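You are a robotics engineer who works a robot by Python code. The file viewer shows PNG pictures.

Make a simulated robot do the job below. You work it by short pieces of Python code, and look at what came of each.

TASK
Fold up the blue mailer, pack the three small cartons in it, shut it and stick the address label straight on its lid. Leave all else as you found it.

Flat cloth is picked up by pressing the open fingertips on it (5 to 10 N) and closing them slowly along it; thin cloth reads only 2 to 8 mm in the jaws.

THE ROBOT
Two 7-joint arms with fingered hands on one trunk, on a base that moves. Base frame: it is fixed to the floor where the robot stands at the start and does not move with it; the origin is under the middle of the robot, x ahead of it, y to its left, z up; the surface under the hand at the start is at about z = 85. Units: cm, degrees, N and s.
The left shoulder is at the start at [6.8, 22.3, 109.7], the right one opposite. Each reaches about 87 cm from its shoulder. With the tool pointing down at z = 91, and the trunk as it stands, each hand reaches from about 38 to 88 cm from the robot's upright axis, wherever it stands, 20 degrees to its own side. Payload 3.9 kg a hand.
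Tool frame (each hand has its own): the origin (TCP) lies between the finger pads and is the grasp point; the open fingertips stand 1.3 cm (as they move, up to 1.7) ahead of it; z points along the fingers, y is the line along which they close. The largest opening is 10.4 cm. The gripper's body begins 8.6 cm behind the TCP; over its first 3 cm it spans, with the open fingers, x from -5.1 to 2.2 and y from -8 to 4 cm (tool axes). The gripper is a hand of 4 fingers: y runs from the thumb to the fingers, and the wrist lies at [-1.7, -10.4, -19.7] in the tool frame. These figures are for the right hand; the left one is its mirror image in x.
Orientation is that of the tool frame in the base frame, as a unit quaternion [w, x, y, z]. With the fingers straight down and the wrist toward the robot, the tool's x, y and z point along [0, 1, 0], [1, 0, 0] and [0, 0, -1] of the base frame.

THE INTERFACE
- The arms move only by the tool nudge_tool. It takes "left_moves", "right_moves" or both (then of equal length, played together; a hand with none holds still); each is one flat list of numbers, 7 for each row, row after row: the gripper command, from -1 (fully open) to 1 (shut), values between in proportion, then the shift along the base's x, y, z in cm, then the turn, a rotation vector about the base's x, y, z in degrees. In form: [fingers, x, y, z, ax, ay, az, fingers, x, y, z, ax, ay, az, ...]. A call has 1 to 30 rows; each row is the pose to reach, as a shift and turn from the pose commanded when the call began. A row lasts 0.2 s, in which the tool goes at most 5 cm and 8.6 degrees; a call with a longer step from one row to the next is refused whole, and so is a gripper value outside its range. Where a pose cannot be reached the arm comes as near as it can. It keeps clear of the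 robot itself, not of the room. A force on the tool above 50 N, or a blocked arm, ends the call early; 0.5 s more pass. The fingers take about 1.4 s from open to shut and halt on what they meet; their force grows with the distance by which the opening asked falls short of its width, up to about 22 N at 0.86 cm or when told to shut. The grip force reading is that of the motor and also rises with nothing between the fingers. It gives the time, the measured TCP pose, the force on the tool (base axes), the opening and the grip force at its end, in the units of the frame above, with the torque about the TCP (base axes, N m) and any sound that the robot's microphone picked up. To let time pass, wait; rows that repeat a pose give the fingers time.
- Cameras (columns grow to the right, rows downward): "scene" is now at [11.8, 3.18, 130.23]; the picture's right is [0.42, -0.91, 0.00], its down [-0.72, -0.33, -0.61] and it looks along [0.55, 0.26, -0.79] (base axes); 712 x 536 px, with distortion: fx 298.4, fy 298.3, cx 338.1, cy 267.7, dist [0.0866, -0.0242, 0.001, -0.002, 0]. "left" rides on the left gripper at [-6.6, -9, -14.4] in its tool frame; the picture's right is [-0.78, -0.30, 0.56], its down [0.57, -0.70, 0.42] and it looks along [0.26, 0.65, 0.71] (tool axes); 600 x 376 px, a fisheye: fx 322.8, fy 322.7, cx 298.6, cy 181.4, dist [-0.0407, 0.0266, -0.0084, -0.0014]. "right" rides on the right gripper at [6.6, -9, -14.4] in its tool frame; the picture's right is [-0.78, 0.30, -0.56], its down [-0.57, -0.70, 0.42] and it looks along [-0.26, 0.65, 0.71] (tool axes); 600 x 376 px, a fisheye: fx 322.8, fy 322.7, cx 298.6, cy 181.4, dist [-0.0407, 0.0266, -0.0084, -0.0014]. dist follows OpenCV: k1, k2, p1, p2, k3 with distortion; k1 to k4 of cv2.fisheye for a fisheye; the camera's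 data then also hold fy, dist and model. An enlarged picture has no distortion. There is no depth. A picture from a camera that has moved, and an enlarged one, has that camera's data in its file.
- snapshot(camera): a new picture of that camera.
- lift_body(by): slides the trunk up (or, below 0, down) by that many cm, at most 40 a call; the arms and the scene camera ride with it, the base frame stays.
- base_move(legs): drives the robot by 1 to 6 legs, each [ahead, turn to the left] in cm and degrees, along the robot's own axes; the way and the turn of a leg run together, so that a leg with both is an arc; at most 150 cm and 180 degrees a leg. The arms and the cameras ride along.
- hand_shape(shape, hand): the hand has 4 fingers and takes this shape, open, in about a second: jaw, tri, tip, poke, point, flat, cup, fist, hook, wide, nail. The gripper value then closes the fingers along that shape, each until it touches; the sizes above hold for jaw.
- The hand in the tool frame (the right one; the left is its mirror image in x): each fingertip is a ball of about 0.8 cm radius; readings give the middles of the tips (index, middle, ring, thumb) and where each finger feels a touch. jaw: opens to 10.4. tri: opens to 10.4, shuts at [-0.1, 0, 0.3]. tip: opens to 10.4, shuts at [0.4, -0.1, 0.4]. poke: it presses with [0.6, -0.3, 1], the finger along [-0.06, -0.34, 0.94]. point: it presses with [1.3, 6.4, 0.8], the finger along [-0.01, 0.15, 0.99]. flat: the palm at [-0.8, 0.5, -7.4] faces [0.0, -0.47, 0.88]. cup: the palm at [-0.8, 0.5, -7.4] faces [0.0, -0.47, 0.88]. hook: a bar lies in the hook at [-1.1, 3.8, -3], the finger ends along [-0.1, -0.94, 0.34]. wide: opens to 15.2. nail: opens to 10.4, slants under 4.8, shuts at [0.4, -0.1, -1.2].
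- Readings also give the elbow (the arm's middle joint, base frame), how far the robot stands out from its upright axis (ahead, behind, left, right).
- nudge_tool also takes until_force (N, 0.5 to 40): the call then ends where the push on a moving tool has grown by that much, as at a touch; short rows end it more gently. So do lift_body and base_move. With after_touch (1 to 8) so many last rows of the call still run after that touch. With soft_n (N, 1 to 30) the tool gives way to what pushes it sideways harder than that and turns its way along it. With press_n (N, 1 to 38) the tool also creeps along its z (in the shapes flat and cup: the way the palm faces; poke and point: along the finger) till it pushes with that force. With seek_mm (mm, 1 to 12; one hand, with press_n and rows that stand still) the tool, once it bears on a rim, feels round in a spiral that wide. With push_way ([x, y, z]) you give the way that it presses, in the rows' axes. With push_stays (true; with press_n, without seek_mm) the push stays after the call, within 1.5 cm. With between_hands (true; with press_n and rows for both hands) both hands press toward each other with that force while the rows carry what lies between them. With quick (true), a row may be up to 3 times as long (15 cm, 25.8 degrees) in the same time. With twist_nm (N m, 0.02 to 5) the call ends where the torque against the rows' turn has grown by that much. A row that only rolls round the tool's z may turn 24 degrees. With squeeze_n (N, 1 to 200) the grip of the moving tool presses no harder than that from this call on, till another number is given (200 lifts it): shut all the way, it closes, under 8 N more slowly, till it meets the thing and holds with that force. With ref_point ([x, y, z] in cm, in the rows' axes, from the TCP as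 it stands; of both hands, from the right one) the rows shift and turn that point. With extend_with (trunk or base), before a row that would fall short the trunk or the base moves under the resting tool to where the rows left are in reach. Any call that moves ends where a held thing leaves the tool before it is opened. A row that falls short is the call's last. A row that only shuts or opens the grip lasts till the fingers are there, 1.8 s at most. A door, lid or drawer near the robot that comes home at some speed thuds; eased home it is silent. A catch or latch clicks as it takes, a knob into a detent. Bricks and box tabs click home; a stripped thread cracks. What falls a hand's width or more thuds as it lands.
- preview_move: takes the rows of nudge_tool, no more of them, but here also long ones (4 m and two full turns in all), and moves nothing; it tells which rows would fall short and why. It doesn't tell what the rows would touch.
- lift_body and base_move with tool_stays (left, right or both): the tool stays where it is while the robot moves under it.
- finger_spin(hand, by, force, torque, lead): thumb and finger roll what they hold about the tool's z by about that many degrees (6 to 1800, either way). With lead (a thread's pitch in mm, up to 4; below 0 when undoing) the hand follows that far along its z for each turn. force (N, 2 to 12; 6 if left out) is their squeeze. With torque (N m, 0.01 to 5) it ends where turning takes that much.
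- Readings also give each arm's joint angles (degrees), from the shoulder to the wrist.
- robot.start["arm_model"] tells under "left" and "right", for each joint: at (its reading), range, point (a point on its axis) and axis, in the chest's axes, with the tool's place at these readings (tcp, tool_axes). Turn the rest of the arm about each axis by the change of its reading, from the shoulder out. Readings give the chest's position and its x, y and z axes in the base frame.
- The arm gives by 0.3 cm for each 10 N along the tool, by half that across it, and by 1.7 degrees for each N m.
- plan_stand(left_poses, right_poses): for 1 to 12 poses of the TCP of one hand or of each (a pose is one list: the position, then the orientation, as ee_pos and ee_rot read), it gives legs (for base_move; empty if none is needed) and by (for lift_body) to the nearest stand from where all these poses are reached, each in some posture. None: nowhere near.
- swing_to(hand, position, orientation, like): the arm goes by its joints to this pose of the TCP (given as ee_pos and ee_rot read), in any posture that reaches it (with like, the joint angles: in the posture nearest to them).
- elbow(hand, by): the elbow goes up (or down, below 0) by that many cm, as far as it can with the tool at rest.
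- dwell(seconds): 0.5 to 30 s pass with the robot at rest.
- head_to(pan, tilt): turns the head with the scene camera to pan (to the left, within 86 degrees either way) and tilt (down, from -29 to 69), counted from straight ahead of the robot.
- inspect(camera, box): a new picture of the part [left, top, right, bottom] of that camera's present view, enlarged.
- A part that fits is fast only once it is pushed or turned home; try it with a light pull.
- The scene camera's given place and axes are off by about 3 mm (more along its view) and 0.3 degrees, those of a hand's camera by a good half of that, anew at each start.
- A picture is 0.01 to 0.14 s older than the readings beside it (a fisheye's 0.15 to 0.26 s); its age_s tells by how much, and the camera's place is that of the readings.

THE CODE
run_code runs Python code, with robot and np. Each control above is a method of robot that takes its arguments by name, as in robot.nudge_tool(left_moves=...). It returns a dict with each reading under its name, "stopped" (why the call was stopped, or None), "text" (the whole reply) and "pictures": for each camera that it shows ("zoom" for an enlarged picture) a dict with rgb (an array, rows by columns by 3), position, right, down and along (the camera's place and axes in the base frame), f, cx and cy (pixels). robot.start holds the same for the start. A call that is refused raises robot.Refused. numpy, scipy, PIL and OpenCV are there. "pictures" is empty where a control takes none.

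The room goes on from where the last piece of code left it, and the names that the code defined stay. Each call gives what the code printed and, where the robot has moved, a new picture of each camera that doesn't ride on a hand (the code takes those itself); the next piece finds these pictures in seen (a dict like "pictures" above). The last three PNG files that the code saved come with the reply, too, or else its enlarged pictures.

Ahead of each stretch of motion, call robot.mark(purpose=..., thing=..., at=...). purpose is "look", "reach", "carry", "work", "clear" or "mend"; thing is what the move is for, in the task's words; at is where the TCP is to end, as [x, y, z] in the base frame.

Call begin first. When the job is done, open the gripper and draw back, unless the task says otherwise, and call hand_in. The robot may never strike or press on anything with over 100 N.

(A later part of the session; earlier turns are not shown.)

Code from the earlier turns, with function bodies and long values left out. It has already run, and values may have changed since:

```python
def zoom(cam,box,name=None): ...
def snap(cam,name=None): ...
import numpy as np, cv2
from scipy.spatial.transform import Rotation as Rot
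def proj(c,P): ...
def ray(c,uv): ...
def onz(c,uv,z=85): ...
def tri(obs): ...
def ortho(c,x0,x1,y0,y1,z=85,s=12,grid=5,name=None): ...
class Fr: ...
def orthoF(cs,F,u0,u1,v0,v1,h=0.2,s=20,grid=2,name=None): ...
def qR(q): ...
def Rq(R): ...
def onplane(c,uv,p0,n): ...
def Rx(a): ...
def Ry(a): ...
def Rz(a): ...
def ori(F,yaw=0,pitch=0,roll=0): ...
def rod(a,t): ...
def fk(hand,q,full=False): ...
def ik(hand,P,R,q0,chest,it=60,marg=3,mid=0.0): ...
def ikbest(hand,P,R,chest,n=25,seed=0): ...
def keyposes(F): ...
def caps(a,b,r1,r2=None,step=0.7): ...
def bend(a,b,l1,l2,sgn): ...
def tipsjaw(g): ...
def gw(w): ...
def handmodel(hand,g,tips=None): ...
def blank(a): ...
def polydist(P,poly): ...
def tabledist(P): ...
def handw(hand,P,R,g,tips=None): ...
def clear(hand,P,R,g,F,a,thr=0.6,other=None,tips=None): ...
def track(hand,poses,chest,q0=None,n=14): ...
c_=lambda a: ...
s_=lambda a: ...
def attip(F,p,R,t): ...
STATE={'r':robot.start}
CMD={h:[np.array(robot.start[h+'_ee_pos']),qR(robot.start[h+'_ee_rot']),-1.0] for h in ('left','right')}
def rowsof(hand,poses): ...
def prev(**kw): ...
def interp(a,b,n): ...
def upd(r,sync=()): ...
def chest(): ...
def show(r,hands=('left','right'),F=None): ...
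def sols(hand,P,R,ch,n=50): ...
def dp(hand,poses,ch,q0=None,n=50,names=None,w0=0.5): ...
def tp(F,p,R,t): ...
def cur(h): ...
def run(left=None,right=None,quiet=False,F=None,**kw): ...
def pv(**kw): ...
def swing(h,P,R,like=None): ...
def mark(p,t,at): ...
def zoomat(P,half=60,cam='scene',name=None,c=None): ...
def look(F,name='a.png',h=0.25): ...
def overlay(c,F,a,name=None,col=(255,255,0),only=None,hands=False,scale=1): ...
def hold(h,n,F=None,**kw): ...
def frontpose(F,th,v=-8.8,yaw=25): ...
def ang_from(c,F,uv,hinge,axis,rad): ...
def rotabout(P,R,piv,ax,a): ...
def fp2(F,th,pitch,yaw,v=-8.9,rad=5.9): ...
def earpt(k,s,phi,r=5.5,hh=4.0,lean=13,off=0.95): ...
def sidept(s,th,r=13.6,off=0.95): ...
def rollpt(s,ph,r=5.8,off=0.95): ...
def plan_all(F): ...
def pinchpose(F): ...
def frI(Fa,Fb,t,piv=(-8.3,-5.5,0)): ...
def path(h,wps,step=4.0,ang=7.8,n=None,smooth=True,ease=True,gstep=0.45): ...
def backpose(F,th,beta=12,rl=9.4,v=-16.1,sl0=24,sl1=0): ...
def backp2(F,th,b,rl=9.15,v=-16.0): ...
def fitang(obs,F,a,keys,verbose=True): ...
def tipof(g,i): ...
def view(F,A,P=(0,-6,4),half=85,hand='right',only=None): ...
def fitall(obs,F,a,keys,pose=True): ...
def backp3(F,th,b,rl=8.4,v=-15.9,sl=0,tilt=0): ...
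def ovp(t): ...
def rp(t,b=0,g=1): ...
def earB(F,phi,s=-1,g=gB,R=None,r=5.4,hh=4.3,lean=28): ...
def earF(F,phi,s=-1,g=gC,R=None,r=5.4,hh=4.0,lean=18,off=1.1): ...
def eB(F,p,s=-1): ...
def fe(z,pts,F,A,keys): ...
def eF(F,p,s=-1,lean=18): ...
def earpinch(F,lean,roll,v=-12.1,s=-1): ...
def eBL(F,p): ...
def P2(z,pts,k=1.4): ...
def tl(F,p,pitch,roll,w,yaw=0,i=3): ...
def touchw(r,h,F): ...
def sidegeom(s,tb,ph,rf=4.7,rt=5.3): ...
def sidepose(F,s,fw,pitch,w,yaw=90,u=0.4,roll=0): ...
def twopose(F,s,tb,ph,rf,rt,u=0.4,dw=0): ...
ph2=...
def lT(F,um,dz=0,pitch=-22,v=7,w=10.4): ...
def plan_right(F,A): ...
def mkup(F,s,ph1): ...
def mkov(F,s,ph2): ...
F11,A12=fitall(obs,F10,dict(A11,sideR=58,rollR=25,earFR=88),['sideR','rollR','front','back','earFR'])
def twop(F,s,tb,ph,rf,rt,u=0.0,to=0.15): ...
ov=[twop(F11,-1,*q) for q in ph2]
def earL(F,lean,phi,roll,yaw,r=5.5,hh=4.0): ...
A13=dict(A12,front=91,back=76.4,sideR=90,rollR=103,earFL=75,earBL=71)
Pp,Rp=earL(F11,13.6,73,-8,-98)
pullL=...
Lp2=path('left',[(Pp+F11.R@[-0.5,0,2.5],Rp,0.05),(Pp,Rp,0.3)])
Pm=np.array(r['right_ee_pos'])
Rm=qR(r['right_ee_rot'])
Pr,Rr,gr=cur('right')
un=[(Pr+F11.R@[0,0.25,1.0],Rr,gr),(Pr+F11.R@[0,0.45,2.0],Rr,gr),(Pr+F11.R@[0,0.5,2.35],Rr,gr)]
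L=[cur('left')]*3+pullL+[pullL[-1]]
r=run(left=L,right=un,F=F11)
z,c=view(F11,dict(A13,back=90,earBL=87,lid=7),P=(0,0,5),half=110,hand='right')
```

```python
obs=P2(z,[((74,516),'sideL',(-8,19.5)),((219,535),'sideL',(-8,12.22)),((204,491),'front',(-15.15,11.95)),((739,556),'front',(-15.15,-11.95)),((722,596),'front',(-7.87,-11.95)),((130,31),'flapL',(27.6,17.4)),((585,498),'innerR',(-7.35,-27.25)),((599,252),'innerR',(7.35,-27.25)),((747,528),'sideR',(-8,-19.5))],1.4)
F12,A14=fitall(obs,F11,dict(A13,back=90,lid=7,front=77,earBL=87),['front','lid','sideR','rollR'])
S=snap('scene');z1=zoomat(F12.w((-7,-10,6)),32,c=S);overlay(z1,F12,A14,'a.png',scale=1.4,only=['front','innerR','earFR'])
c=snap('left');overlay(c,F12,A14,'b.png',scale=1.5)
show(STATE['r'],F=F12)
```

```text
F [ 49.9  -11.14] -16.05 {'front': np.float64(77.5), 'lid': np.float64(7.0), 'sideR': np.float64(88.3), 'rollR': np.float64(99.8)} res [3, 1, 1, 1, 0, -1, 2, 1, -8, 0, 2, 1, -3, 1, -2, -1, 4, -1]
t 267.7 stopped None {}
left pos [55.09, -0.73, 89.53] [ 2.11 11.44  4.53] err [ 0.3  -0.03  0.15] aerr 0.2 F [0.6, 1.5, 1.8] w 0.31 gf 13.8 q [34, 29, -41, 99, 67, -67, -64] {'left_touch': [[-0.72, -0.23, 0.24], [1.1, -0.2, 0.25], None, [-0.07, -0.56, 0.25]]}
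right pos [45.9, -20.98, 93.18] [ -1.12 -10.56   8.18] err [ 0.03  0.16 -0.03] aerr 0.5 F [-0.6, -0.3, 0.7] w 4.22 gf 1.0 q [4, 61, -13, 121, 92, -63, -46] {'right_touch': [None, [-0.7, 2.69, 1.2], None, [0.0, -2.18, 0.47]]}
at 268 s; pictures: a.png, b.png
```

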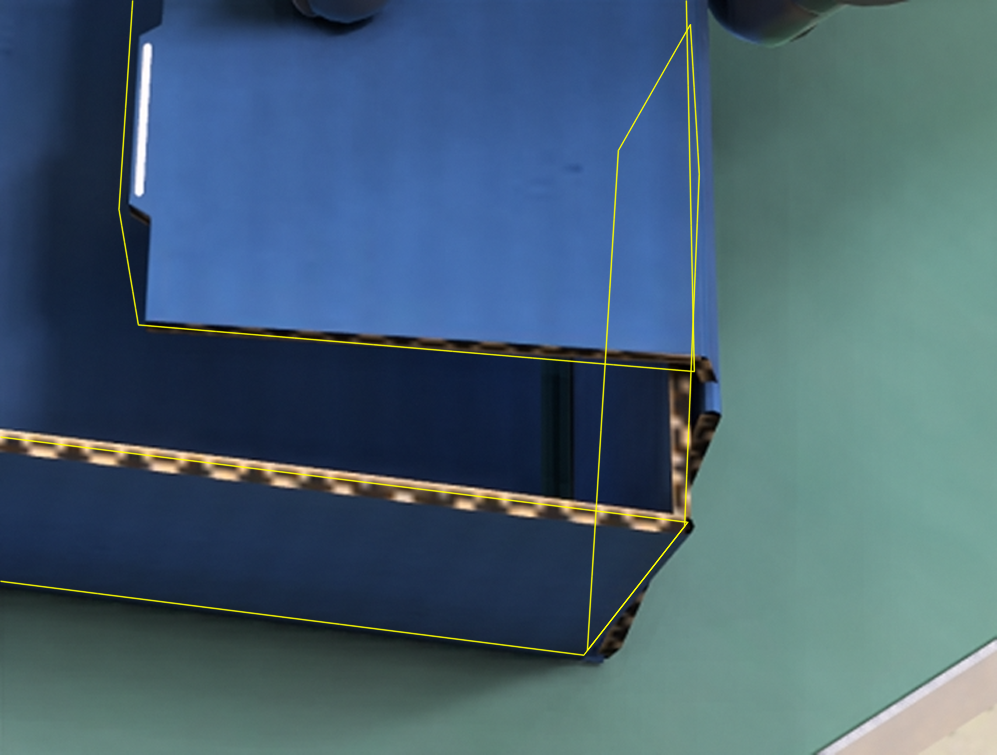

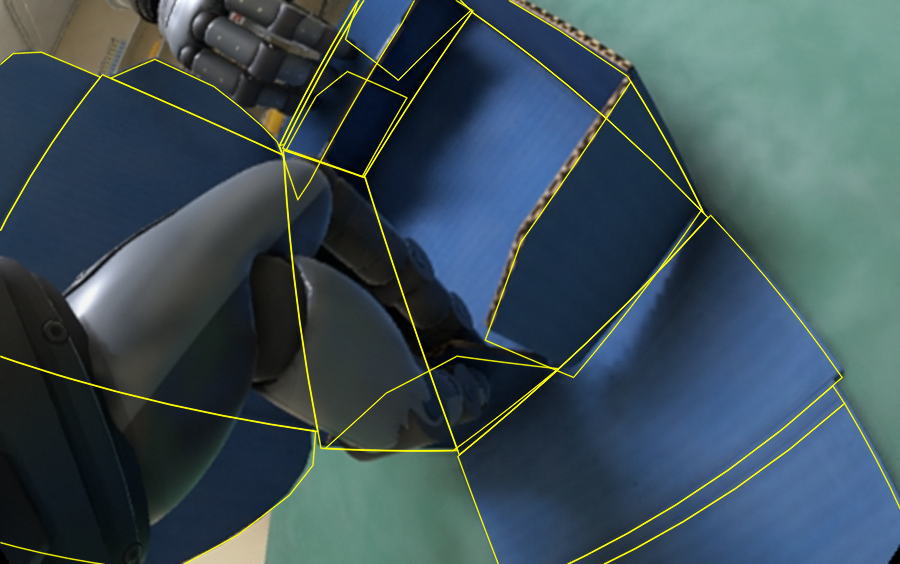

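```python
ov=[twop(F12,-1,*q) for q in ph2]
P7,R7,g7=ov[7];Pr,Rr,gr=cur('right')
Rr2=R7
dn=[(P7+F12.R@[0,-0.1,1.5],Rr2,gr),(P7+F12.R@[0,-0.1,0.8],Rr2,gr),(P7+F12.R@[0,0.0,0.3],Rr2,gr),(P7+F12.R@[0,0.15,0.25],Rr2,gr),(P7+F12.R@[0,0.15,0.25],Rr2,gr)]
print(np.round(F12.l(Pr),2),[np.round(F12.l(p[0]),2) for p in dn])
mark('mend','blue mailer: right inner wall',dn[-1][0])
r=run(right=dn,F=F12)
print(r['right_fingertips'])
z,c=view(F12,A14,P=(0,0,5),half=110,hand='left')
```

```text
[ -1.11 -10.73   8.21] [array([ -1.1 , -10.41,   7.36]), array([ -1.1 , -10.41,   6.66]), array([ -1.1 , -10.31,   6.16]), array([ -1.1 , -10.16,   6.11]), array([ -1.1 , -10.16,   6.11])]
t 268.8 stopped None {}
left pos [55.0, -0.83, 89.47] [ 2.05 11.32  4.47] err [ 0.21 -0.13  0.09] aerr 0.1 F [3.9, 0.4, -0.5] w 0.32 gf 13.8 q [34, 29, -41, 99, 67, -67, -64] {'left_touch': [[-0.66, -0.21, 0.33], [1.15, -0.31, 0.24], None, [-0.08, -0.43, 0.17]]}
right pos [46.18, -20.54, 92.02] [ -0.97 -10.06   7.02] err [0.15 0.06 0.91] aerr 1.4 F [-4.9, -4.0, 20.7] w 4.47 gf 0.4 q [3, 60, -15, 121, 90, -61, -46] {'right_touch': [[1.31, 2.87, 1.24], [-0.7, 2.2, 1.01], None, [-0.11, -2.72, 0.39]]}
[[0.9, 2.9, 0.47], [-1.15, 2.64, 0.04], [-3.23, 2.29, 0.02], [-0.05, -3.38, 0.29]]
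at 269 s; pictures: scene, a.png, b.png
```

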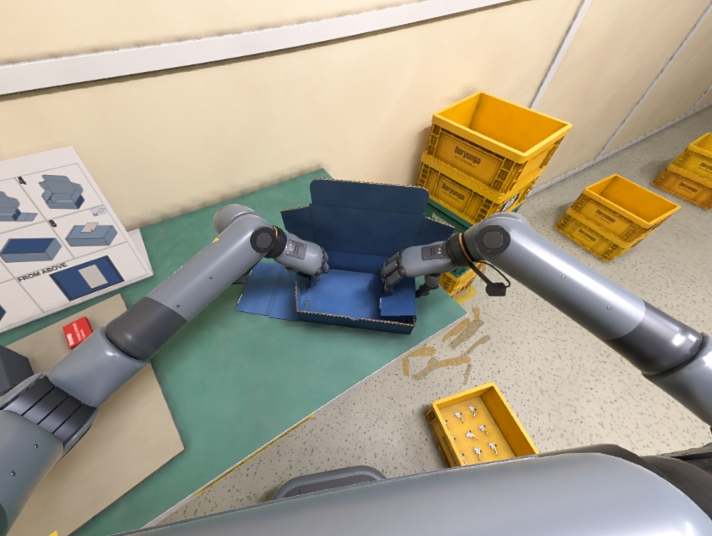

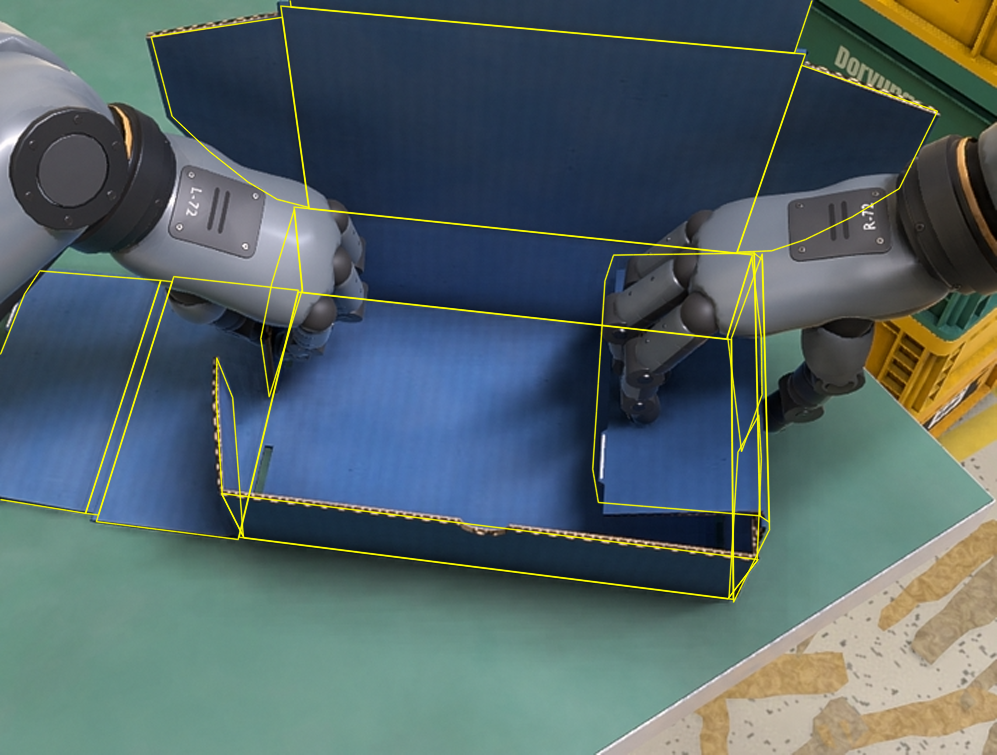

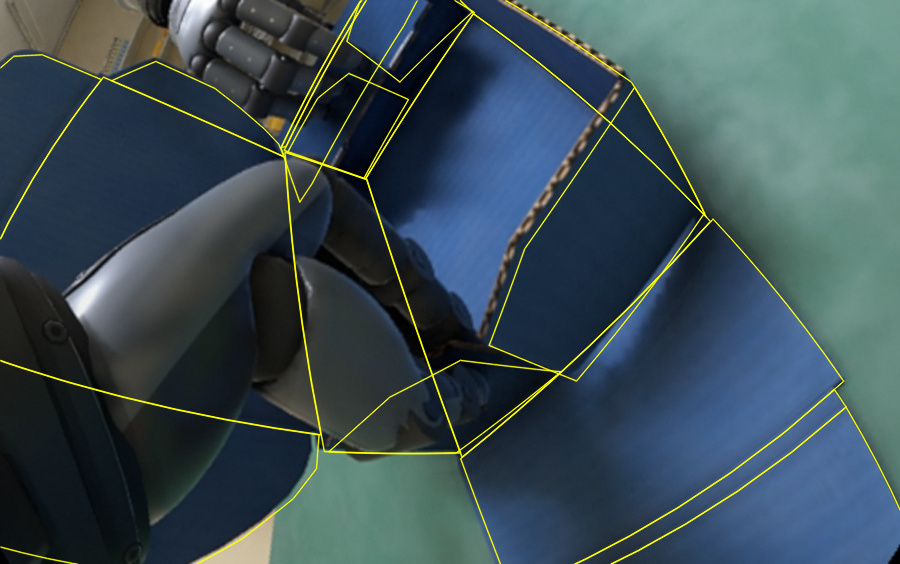

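```python
Pr,Rr,gr=cur('right')
r=run(right=[(Pr+F12.R@[0,0.25,-0.25],Rr,gr)]*2,F=F12)
Pl,Rl,gl=cur('left')
mark('mend','blue mailer: let the back left ear go',Pl)
r=run(left=[(Pl,Rl,0.3)],F=F12)
z,c=view(F12,A14,P=(0,0,5),half=110,hand='right')
```

```text
t 269.5 stopped None {}
left pos [54.99, -0.83, 89.48] [ 2.04 11.32  4.48] err [ 0.2  -0.13  0.1 ] aerr 0.3 F [3.8, 0.6, -0.5] w 0.27 gf 14.2 q [34, 29, -41, 99, 67, -67, -64] {'left_touch': [[-0.63, -0.22, 0.29], [1.06, -0.28, 0.27], None, [0.06, -0.5, 0.22]]}
right pos [46.26, -20.37, 91.98] [-0.94 -9.88  6.98] err [ 0.16 -0.01  1.12] aerr 1.5 F [-4.7, -5.7, 24.0] w 4.65 gf 1.8 q [4, 60, -15, 120, 89, -61, -46] {'right_touch': [[1.3, 2.83, 1.19], [-0.67, 2.17, 0.77], None, [0.07, -2.94, 0.41]]}
t 272.8 stopped None {}
left pos [54.77, -0.88, 89.44] [ 1.85 11.21  4.44] err [-0.02 -0.18  0.06] aerr 0.1 F [-0.4, 0.5, -0.8] w 3.78 gf 0.0 q [34, 29, -41, 99, 67, -67, -64] {'left_mean force': [0.48, 0.12, 0.08]}
right pos [46.26, -20.35, 91.97] [-0.95 -9.86  6.97] err [0.16 0.01 1.11] aerr 1.6 F [-3.3, -4.6, 22.6] w 4.65 gf 2.1 q [4, 60, -16, 120, 89, -61, -46] {'right_mean force': [-3.42, -6.09, 23.0], 'right_touch': [[1.29, 2.94, 1.19], [-0.66, 2.11, 0.83], None, [-0.1, -3.06, 0.36]]}
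at 273 s; pictures: scene, a.png, b.png
```

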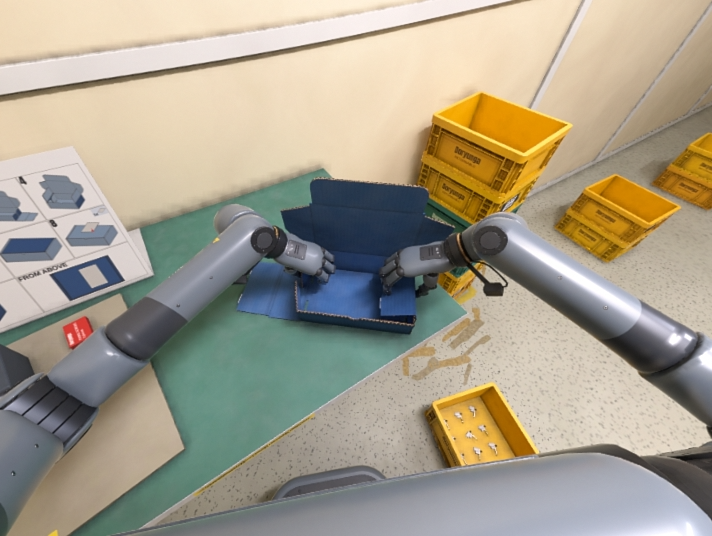

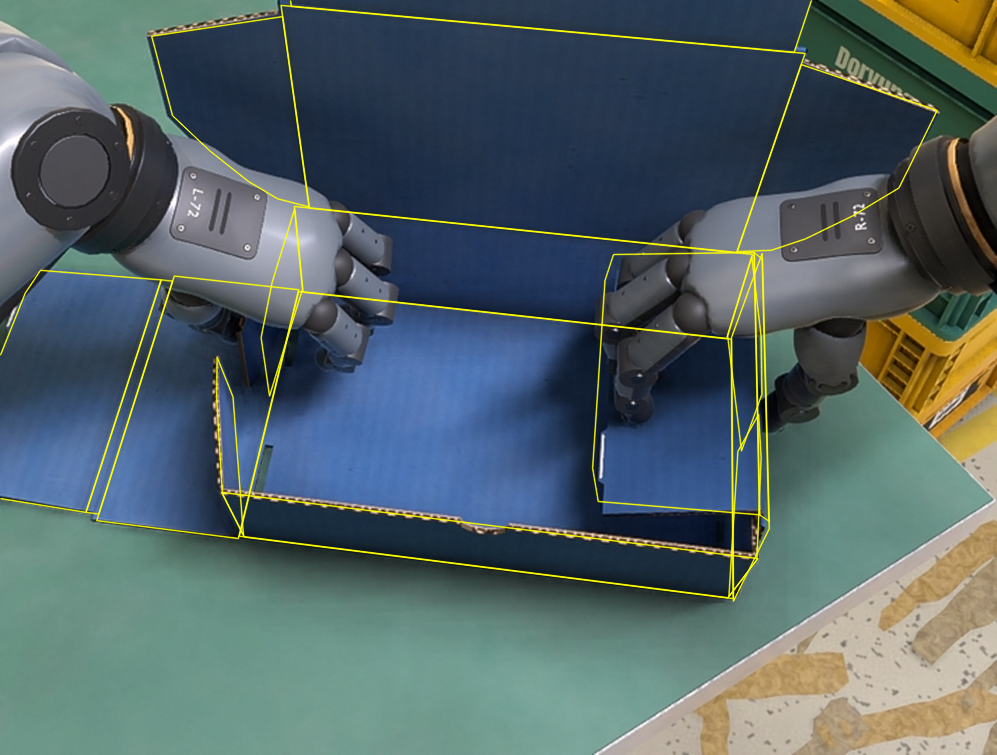

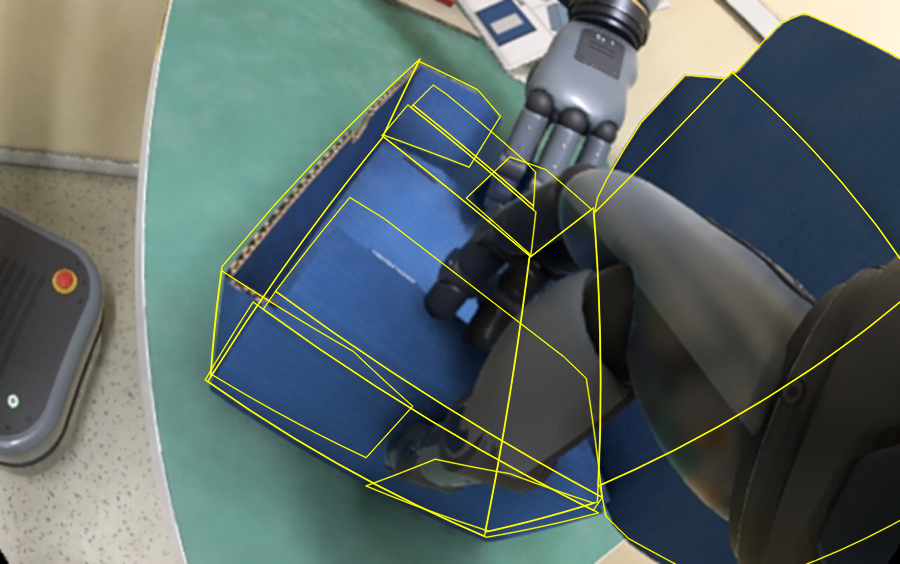

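```python
A15=dict(A14,back=90,lid=7,earBL=80,rollR=110,sideR=89.5,front=78)
rr=STATE['r'];othR=handw('right',np.array(rr['right_ee_pos']),qR(rr['right_ee_rot']),CMD['right'][2])
Pl,Rl,gl=cur('left')
Pf,Rf,gf=tl(F12,(-3.3,6.5,1.25),-22,0,7.3,yaw=3,i=1);print(np.round(F12.l(Pf),2))
wp=[(Pl+F12.R@[-0.5,0.3,2.5],Rl,0.2),(F12.w((0.0,11.3,10.8)),ori(F12,-82,-2,17),0.05),(F12.w((-4,8.5,12)),ori(F12,-40,-12,6),-0.25),(F12.w((-7.2,5.8,10.5)),ori(F12,0,-21,0),gf),(Pf+[0,0,3],Rf,gf),(Pf,Rf,gf)]
Lp=path('left',wp)
for p in Lp: print(np.round(F12.l(p[0]),1),round(p[2],2),clear('left',*p,F12,A15,0.9,other=othR))
pv(left=Lp)
```

```text
[-7.21  5.19  3.29]
[ 1.3 11.7  6.8] 0.21 ['earBL/thumb 0.7']
[ 0.3 11.4 10.5] 0.08 []
[-0.7 11.1 11.1] 0.01 []
[-1.4 10.6 11.5] -0.04 []
[-2.1 10.1 11.7] -0.09 []
[-2.8  9.6 11.9] -0.15 []
[-3.4  9.  12. ] -0.2 []
[-4.   8.5 12. ] -0.25 []
[-4.7  8.  12. ] -0.28 []
[-5.4  7.5 11.8] -0.31 []
[-6.1  7.  11.6] -0.33 []
[-6.7  6.5 11.3] -0.36 []
[-7.1  6.  10.8] -0.39 []
[-7.2  5.4  8.8] -0.4 []
[-7.2  5.2  5.1] -0.4 ['front/thumbM 0.6']
[-7.2  5.2  3.3] -0.4 ['floor/middle 0.2', 'front/thumbM -0.2', 'table/middle 0.4']
left 16 ['every row is in reach']
at 273 s; pictures: scene
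```

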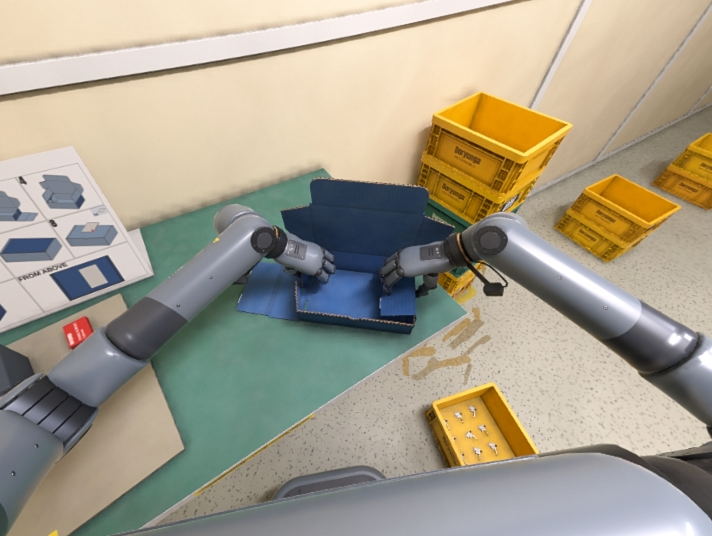

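```python
Pf=Pf+F12.R@[-0.3,0,0]
wp[-3]=(F12.w((-7.5,5.8,10.5)),)+wp[-3][1:];wp[-2]=(Pf+[0,0,3],Rf,gf);wp[-1]=(Pf,Rf,gf)
Lp=path('left',wp)
mark('mend','blue mailer: hold the floor down',Pf)
r=run(left=Lp,F=F12)
r=run(left=[cur('left')]*3,press_n=16,push_way=[0,0,-1],push_stays=True,F=F12)
z,c=view(F12,A15,P=(0,0,5),half=110,hand='right')
```

```text
t 276.6 stopped None {}
left pos [44.0, -4.26, 88.35] [-7.57  4.98  3.35] err [-0.11 -0.19  0.06] aerr 0.3 F [-0.1, -0.6, 0.1] w 7.13 gf 0.2 q [28, 14, -54, 106, 20, -98, 53] {}
right pos [46.28, -20.28, 91.85] [-0.95 -9.78  6.85] err [0.18 0.08 0.99] aerr 1.5 F [-2.4, -5.1, 21.8] w 4.68 gf 1.3 q [4, 60, -16, 120, 89, -61, -46] {'right_touch': [[1.26, 2.83, 1.21], [-0.69, 2.21, 0.86], None, [-0.14, -2.92, 0.35]]}
t 277.7 stopped None {}
left pos [44.25, -4.27, 88.09] [-7.33  5.04  3.09] err [0. 0. 0.] aerr 0.0 F [-0.5, 2.4, 16.0] w 7.19 gf 0.0 q [28, 15, -54, 106, 19, -96, 53] {'left_mean force': [0.53, 0.56, 10.65], 'left_touch': [[-0.93, 4.49, 1.31], [1.28, 4.29, 1.18], None, None]}
right pos [46.27, -20.27, 91.85] [-0.96 -9.78  6.85] err [0.17 0.09 0.99] aerr 1.6 F [-0.1, -6.7, 20.3] w 4.68 gf 1.2 q [4, 60, -16, 120, 89, -61, -46] {'right_mean force': [-1.44, -5.81, 21.05], 'right_touch': [[1.37, 2.91, 1.22], [-0.7, 2.19, 0.82], None, [-0.06, -2.89, 0.36]]}
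at 278 s; pictures: scene, a.png, b.png
```

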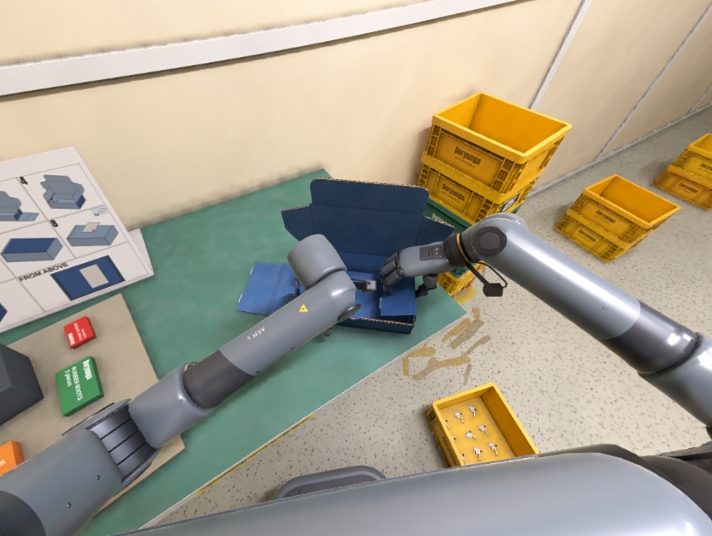

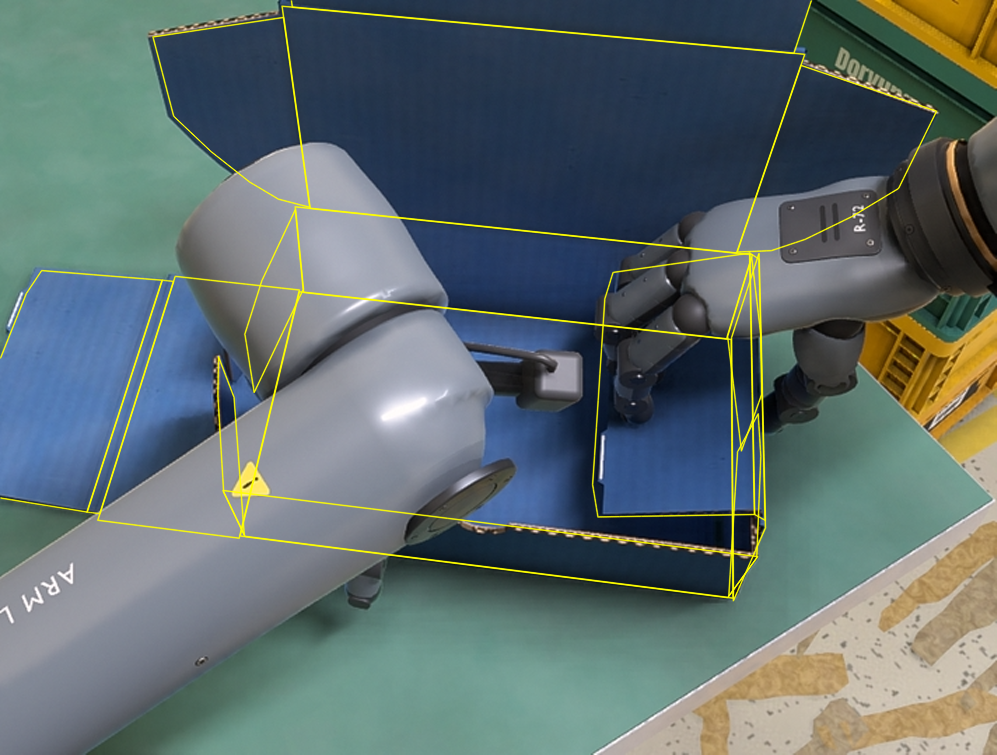

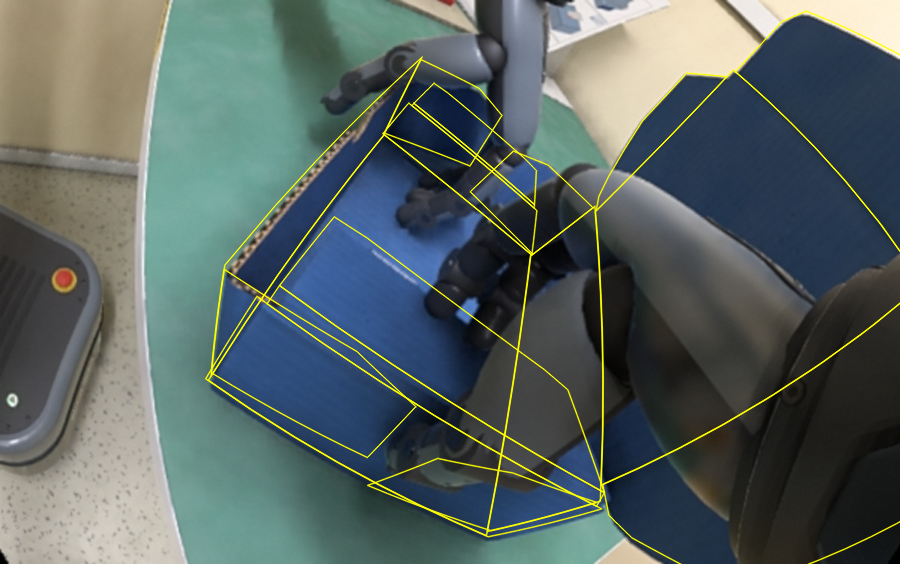

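```python
rr=STATE['r'];Pm=np.array(rr['right_ee_pos']);Rm=qR(rr['right_ee_rot']);Pr,Rr,gr=cur('right')
th=Pm+Rm@np.array([0,-3.4,0.3])
def rotabout(P,R,c,ax,deg):
    Q=Rot.from_rotvec(np.radians(deg)*np.array(ax)).as_matrix();return c+Q@(P-c),Q@R
Pu,Ru=rotabout(Pm,Rm,th,F12.R[:,0],7);Pu=Pu+F12.R@[0,0.13,0]
print(np.round(F12.l(Pu+tipsjaw(gr)@Ru.T),2))
r=run(right=path('right',[(Pu,Ru,gr)],n=3)+[(Pu,Ru,gr)],F=F12)
upd(r,('left',));P0,R0,g0=cur('left')
L=[(P0+F12.R@[du,0,-0.8],R0,g0) for du in (0.3,0.7,1.1,1.5,1.8,1.8)]
mark('mend','blue mailer: front wall upright',L[-1][0])
fy=r['right_contact_force']
if r['stopped'] is None and fy[2]<12:
    r=run(left=L,F=F12,press_n=15,push_way=[0,0,-1],push_stays=True)
z,c=view(F12,dict(A15,front=90,rollR=105),P=(0,0,5),half=110,hand='right')
```

```text
[[ -1.89  -6.74   7.73]
 [  0.13  -6.69   7.75]
 [  2.25  -6.8    8.18]
 [ -0.95 -12.75   6.17]]
t 279.0 stopped None {}
left pos [44.18, -4.04, 88.04] [-7.46  5.24  3.04] err [-0.07  0.23 -0.05] aerr 0.3 F [-5.8, 3.0, 18.8] w 7.27 gf 0.1 q [28, 15, -54, 106, 19, -97, 53] {'left_touch': [[-0.86, 4.59, 1.26], [1.1, 4.39, 1.32], None, None]}
right pos [46.25, -20.23, 92.23] [-0.99 -9.74  7.23] err [-0.02  0.04 -0.02] aerr 0.8 F [-1.2, -4.7, 0.4] w 4.6 gf 0.6 q [-1, 58, -11, 119, 95, -59, -53] {'right_touch': [None, [-0.73, 2.69, 1.11], None, [-0.13, -3.0, 0.54]]}
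t 280.7 stopped None {}
left pos [46.0, -4.79, 88.16] [-5.5   5.02  3.16] err [0. 0. 0.] aerr 0.0 F [-6.1, 3.2, 16.4] w 7.95 gf 8.5 q [30, 13, -53, 103, 20, -96, 52] {'left_touch': [[-0.86, 5.35, 1.19], [1.11, 4.81, 1.38], None, [-0.22, -3.86, -3.15]]}
right pos [46.29, -20.22, 92.23] [-0.96 -9.72  7.23] err [ 0.02  0.05 -0.02] aerr 0.8 F [-0.7, -4.5, 0.3] w 4.61 gf 0.8 q [0, 58, -11, 119, 95, -59, -53] {'right_touch': [None, [-0.64, 2.68, 1.21], None, [-0.08, -2.84, 0.51]]}
at 281 s; pictures: scene, a.png, b.png
```

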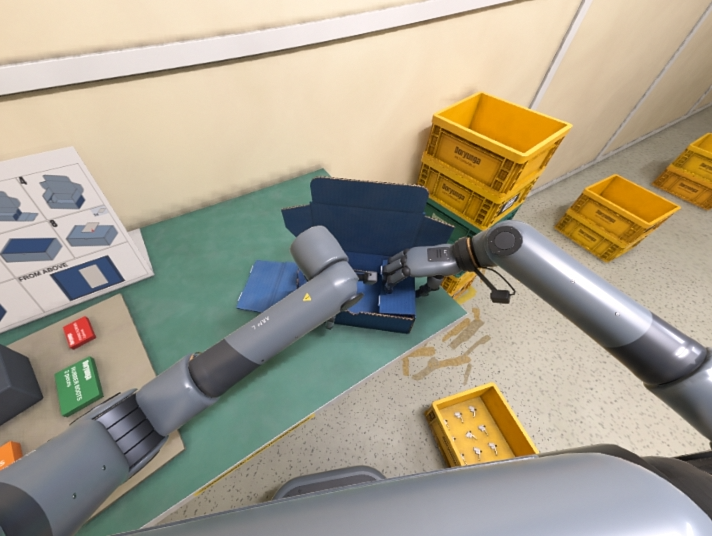

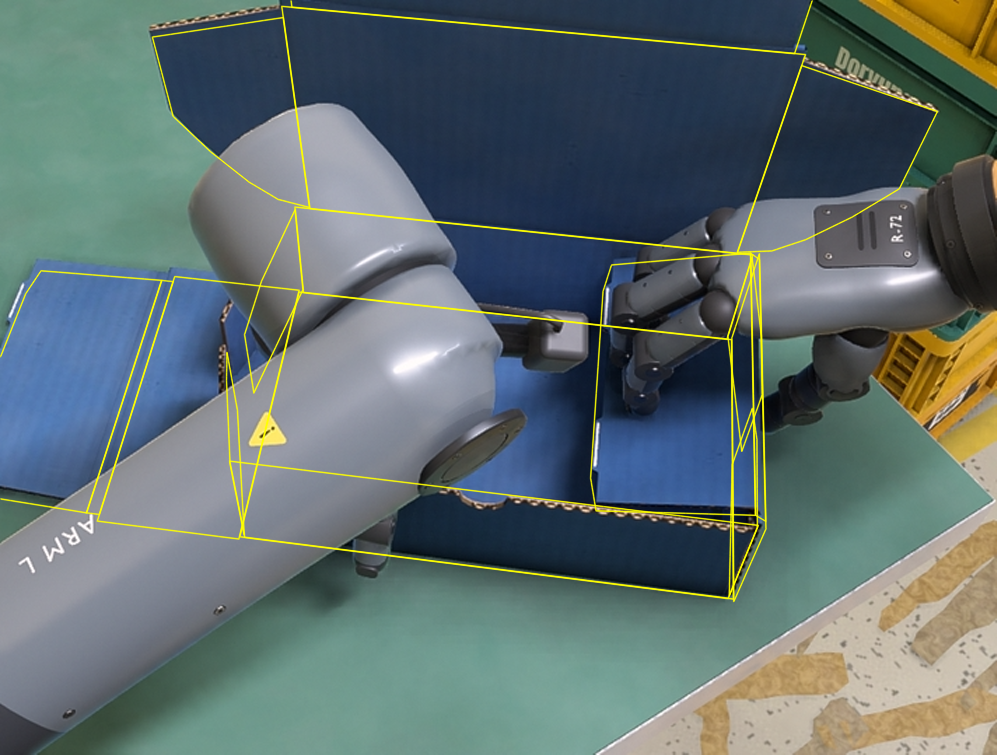

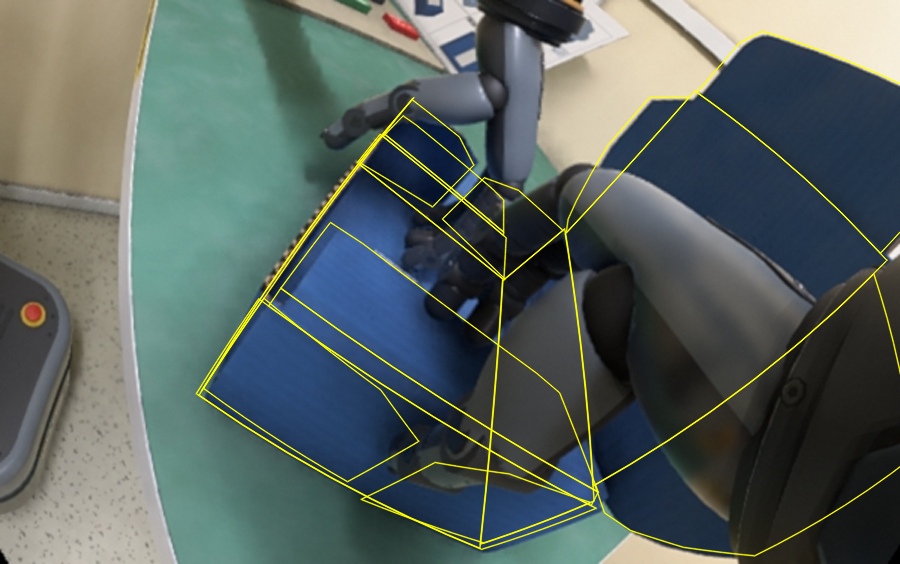

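```python
obs=P2(z,[((172,268),'sideL',(8,19.5)),((37,260),'innerL',(7.35,27.25)),((728,597),'front',(-7.87,-11.95)),((151,28),'flapL',(27.6,17.4)),((935,110),'flapR',(27.6,-17.4)),((752,526),'front',(-15.15,-11.95)),((596,502),'innerR',(-7.35,-27.25))],1.4)
F13,A16=fitall(obs,F12,dict(A15,front=89,rollR=105),['front','lid','rollR'])
ph3=[(90,114,4.7,5.7),(90,124,4.7,5.4),(90,135,4.7,5.0),(90,146,4.7,4.6)]
ov=[twop(F13,-1,*q,u=0.1,to=-0.25) for q in ph3]
for p in ov: print(np.round(F13.l(p[0]+tipsjaw(p[2])[[1,3]]@p[1].T),2).tolist(),round((1-p[2])*5.2,2))
rr=STATE['r'];print(np.round(F13.l(np.array(rr['right_ee_pos'])+np.array(rr['right_fingertips'])@qR(rr['right_ee_rot']).T),2))
```

```text
F [ 50.19 -11.1 ] -16.48 {'front': np.float64(87.9), 'lid': np.float64(7.0), 'rollR': np.float64(103.3)} res [2, 2, 3, 3, -3, -2, 1, 2, 0, -1, 1, 0, -3, 1]
[[0.1, -6.97, 6.75], [-1.0, -13.01, 5.99]] 4.43
[[0.1, -7.18, 5.9], [-1.0, -12.99, 5.7]] 4.15
[[0.1, -7.58, 5.03], [-1.0, -12.98, 5.29]] 3.74
[[0.1, -8.14, 4.25], [-1.0, -12.97, 4.89]] 3.2
[[-2.070e+00 -7.110e+00  7.620e+00]
 [-1.000e-02 -6.970e+00  7.810e+00]
 [ 2.060e+00 -7.650e+00  7.940e+00]
 [-1.030e+00 -1.327e+01  5.940e+00]]
at 281 s; pictures: none, as the robot has not moved
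```

```python
mark('work','blue mailer: right inner wall rolled over',ov[-1][0])
r=run(right=ov,F=F13,until_force=14)
print(r['right_fingertips']);print([l for l in r['text'].split('\n') if 'click' in l or 'sound' in l or 'hear' in l])
z,c=view(F13,dict(A16,rollR=146),P=(0,-6,5),half=80,hand='left')
```

```text
t 282.1 stopped None {}
left pos [46.01, -4.8, 87.86] [-5.8   4.86  2.86] err [ 0.01 -0.01 -0.3 ] aerr 0.3 F [1.3, -0.8, 13.7] w 6.42 gf 0.7 q [30, 13, -54, 102, 20, -95, 52] {'left_touch': [[-0.86, 3.91, 1.19], [1.14, 3.99, 1.21], None, [-0.23, -3.63, -3.66]]}
right pos [46.19, -21.06, 89.9] [ -1.01 -10.69   4.9 ] err [-0.07 -0.18  0.02] aerr 0.4 F [-1.4, -4.6, 5.8] w 3.41 gf 8.3 q [12, 61, -26, 120, 76, -67, -34] {'right_touch': [[0.94, 1.68, 0.65], [-0.85, 1.88, 1.13], None, [-0.07, -1.96, 0.26]]}
[[0.92, 2.09, 0.32], [-1.21, 2.17, 0.17], [-3.09, 2.13, -0.06], [0.04, -2.61, 0.27]]
[]
at 282 s; pictures: scene, a.png, b.png
```

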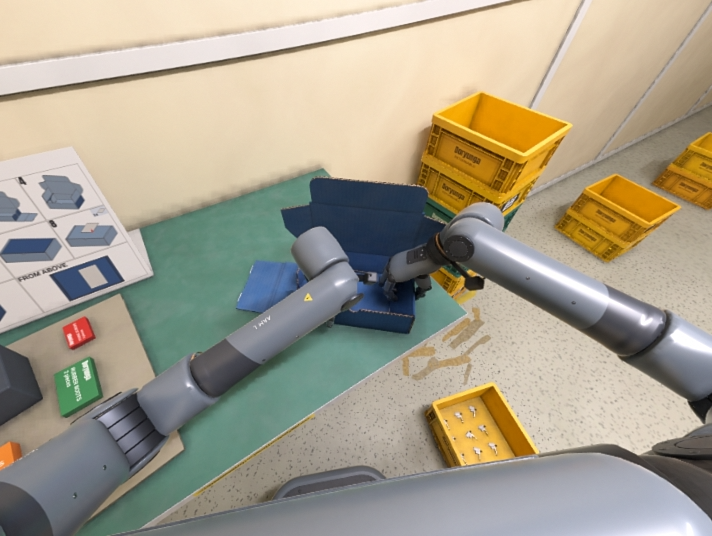

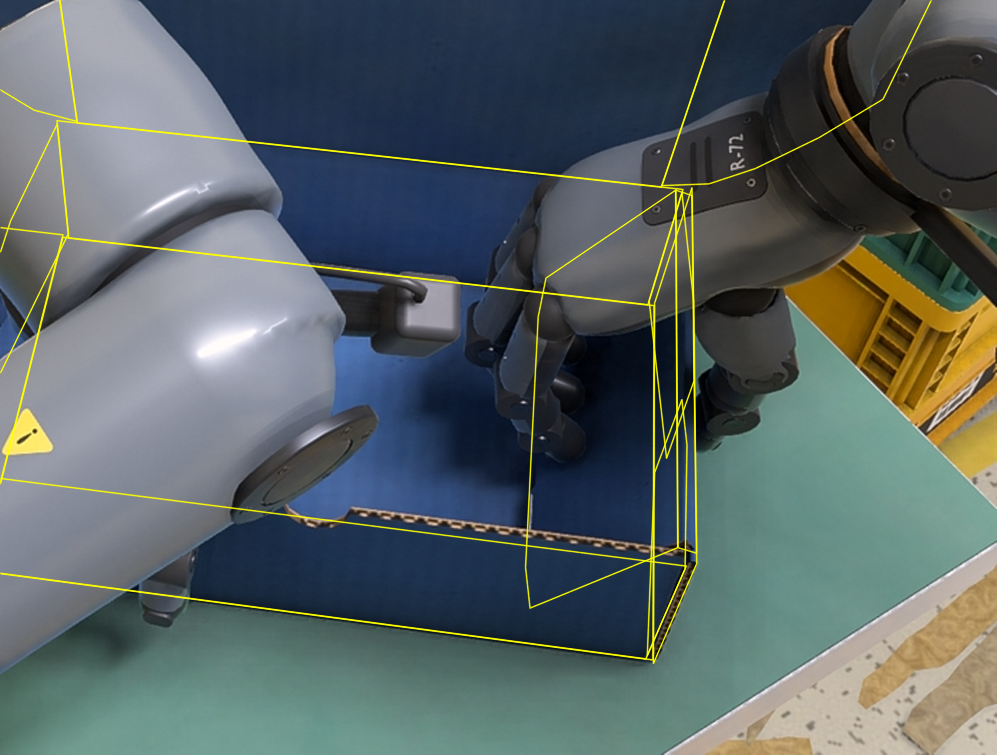

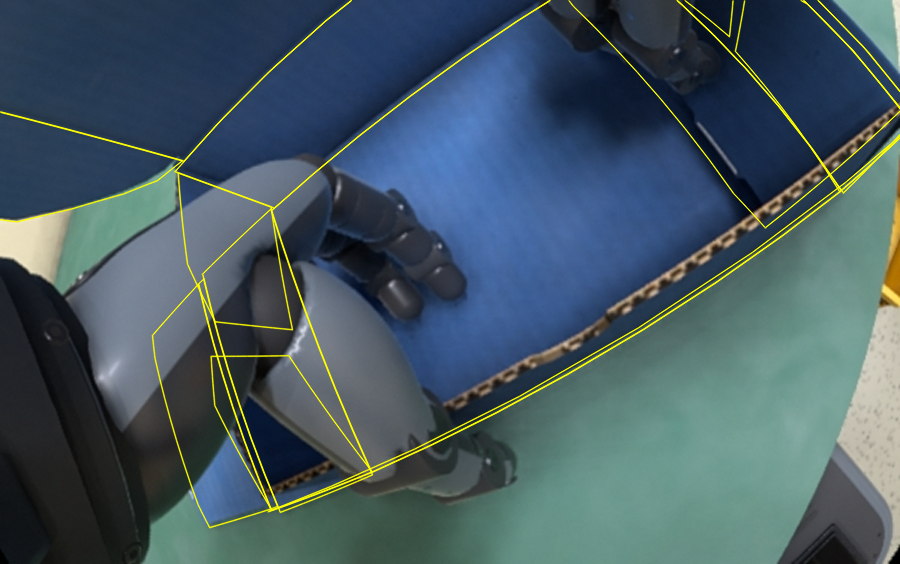

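```python
ph4=[(90,157,4.8,4.0),(90,168,4.9,3.3),(90,180,5.0,2.7)]
ov=[twop(F13,-1,*q,u=0.1,to=-0.1) for q in ph4]
ov.append((ov[-1][0],ov[-1][1],1.0))
for p in ov: print(np.round(F13.l(p[0]),2),np.round(F13.l(p[0]+tipsjaw(p[2])[[1,3]]@p[1].T),2).tolist(),round((1-p[2])*5.2,2),clear('right',*p,F13,{'back':90,'lid':7,'front':90,'sideR':90,'rollR':180,'earFR':90,'earBR':90},0.0,other=handw('left',*cur('left'))))
r=run(right=ov,F=F13,squeeze_n=20)
def snd(r): print([l for l in r['text'].split('\n') if any(k in l.lower() for k in('click','sound','hear','micro','thud'))])
snd(r);print(r['right_fingertips'])
z,c=view(F13,dict(A16,rollR=180,front=91),P=(0,-6,5),half=80,hand='left')
```

```text
[ -1.   -10.87   4.2 ] [[0.1, -8.79, 3.5], [-1.0, -13.12, 4.28]] 2.73 []
[ -1.   -11.26   3.55] [[0.1, -9.58, 2.88], [-1.0, -13.13, 3.57]] 1.94 []
[ -1.   -11.75   3.  ] [[0.1, -10.57, 2.4], [-1.0, -13.14, 2.95]] 0.94 []
[ -1.   -11.75   3.  ] [[0.1, -11.03, 2.48], [-1.0, -12.69, 2.86]] 0.0 ['earFR/thumb -0.2', 'sideR/thumb -0.4', 'innerR/middle -0.4']
t 283.7 stopped None {}
left pos [46.02, -4.8, 87.82] [-5.79  4.86  2.82] err [ 0.02 -0.01 -0.34] aerr 0.3 F [1.5, -0.8, 14.9] w 6.22 gf 0.2 q [30, 13, -54, 102, 20, -95, 52] {'left_touch': [[-0.77, 3.86, 1.2], [1.03, 3.89, 1.2], None, [-0.15, -3.5, -3.78]]}
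right pos [45.92, -22.09, 88.43] [ -0.98 -11.75   3.43] err [ 0.02 -0.    0.43] aerr 0.5 F [-3.1, -4.4, 12.8] w 1.96 gf 19.5 q [13, 61, -29, 119, 73, -68, -33] {'right_touch': [[0.84, 0.72, 0.42], [-1.13, 0.72, 0.38], None, [-0.08, -1.03, 0.06]]}
[]
[[0.82, 1.26, 0.25], [-1.08, 1.28, 0.22], [-3.08, 1.4, 0.01], [-0.07, -1.5, 0.23]]
at 284 s; pictures: scene, a.png, b.png
```

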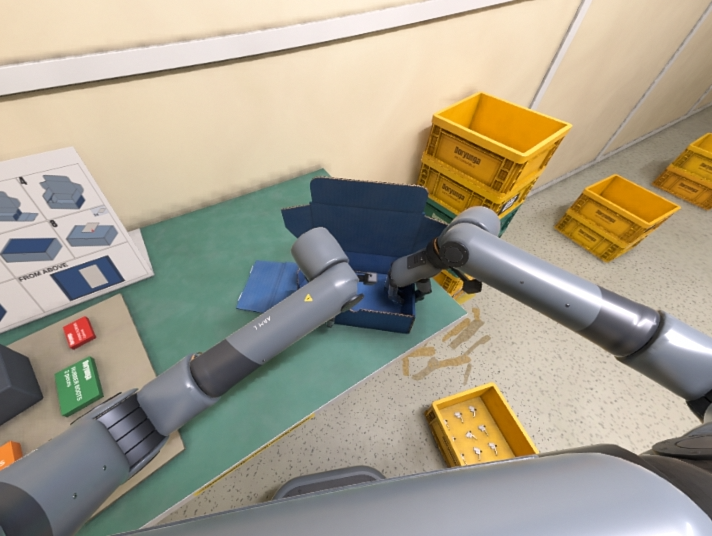

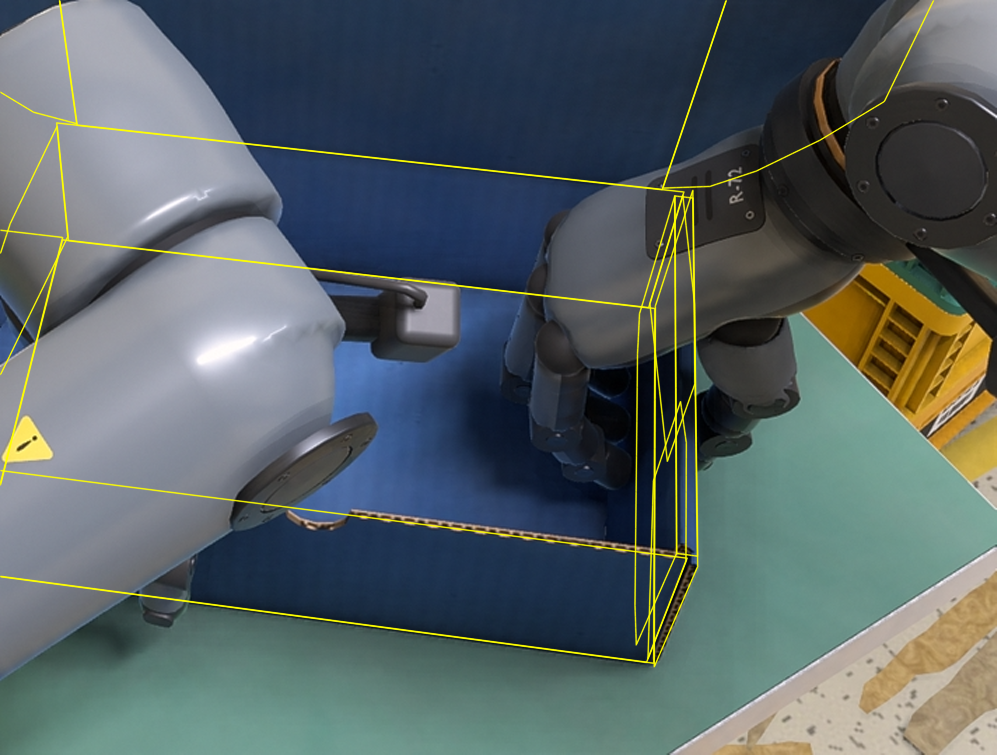

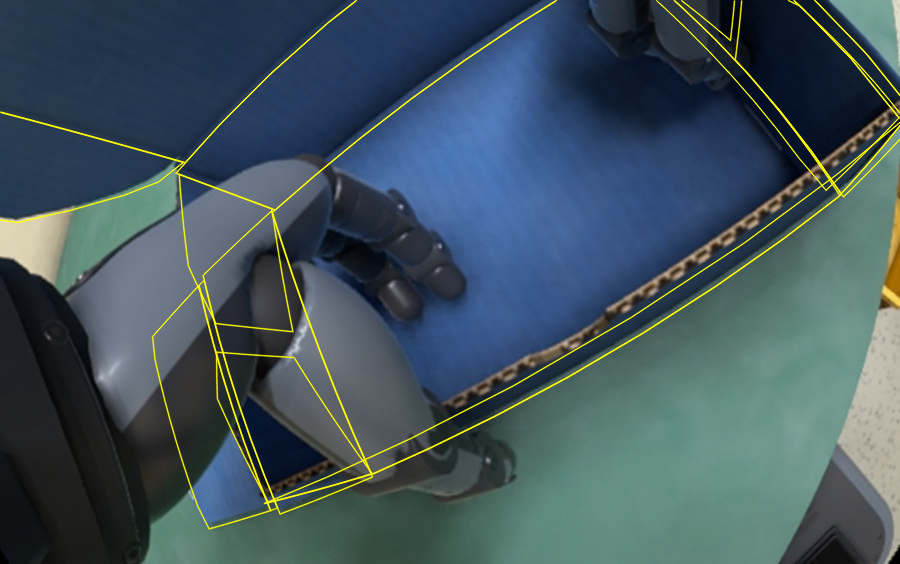

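```python
A17=dict(A16,rollR=180,front=91)
z2=zoom('left',[430,0,600,150]);overlay(z2,F13,A17,'a.png',scale=1.4,only=['floor','innerR'])
S=snap('scene');z1=zoomat(F13.w((-3,-10,3)),32,c=S);overlay(z1,F13,A17,'b.png',scale=1.4,only=['floor','innerR','sideR'])
print(r['text'])
```

```text
clock: 283.7
left_ee_pos: [46.02, -4.8, 87.82]
left_ee_rot: [-0.135, 0.772, 0.612, -0.11]
left_contact_force: [1.5, -0.8, 14.9]
left_still pressing with: 15
left_ft_torque: [-0.09, -0.58, -0.02]
left_width: 6.22
left_grip_force: 0.2
left_shape: jaw
left_fingertips: [[-0.96, 3.6, 0.41], [1.14, 3.95, 0.32], [3.22, 3.52, -0.03], [0.01, -3.99, 0.23]]
left_touch: [[-0.77, 3.86, 1.2], [1.03, 3.89, 1.2], -, [-0.15, -3.5, -3.78]]
left_joint angles: [29.9, 13.3, -53.6, 101.9, 19.5, -95.0, 51.7]
left_elbow: [23.58, 25.07, 101.63]
right_ee_pos: [45.92, -22.09, 88.43]
right_ee_rot: [-0.008, 0.144, 0.986, -0.08]
right_contact_force: [-3.1, -4.4, 12.8]
right_ft_torque: [0.01, 0.02, -0.07]
right_width: 1.96
right_grip_force: 19.5
right_shape: jaw
right_fingertips: [[0.82, 1.26, 0.25], [-1.08, 1.28, 0.22], [-3.08, 1.4, 0.01], [-0.07, -1.5, 0.23]]
right_touch: [[0.84, 0.72, 0.42], [-1.13, 0.72, 0.38], -, [-0.08, -1.03, 0.06]]
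right_joint angles: [12.7, 60.7, -28.8, 119.4, 72.8, -68.0, -33.0]
right_elbow: [14.74, -46.41, 111.42]
right joints allow a turn about the tool's z of: [100.0, -140.0]
trunk travel left (down, up): [-70.9, 23.1]
robot x, y, heading: [0.05, -0.1, -0.0]
stands out: [54.3, 23.5, 31.5, 54.5]
chest position: [-0.3, 0.08, 125.67]
chest axes: [[1.0, -0.0001, 0.0029], [0.0001, 1.0, 0.0002], [-0.0029, -0.0002, 1.0]]
head pan, tilt: [-8.1, 52.0]
at 284 s; pictures: a.png, b.png
```

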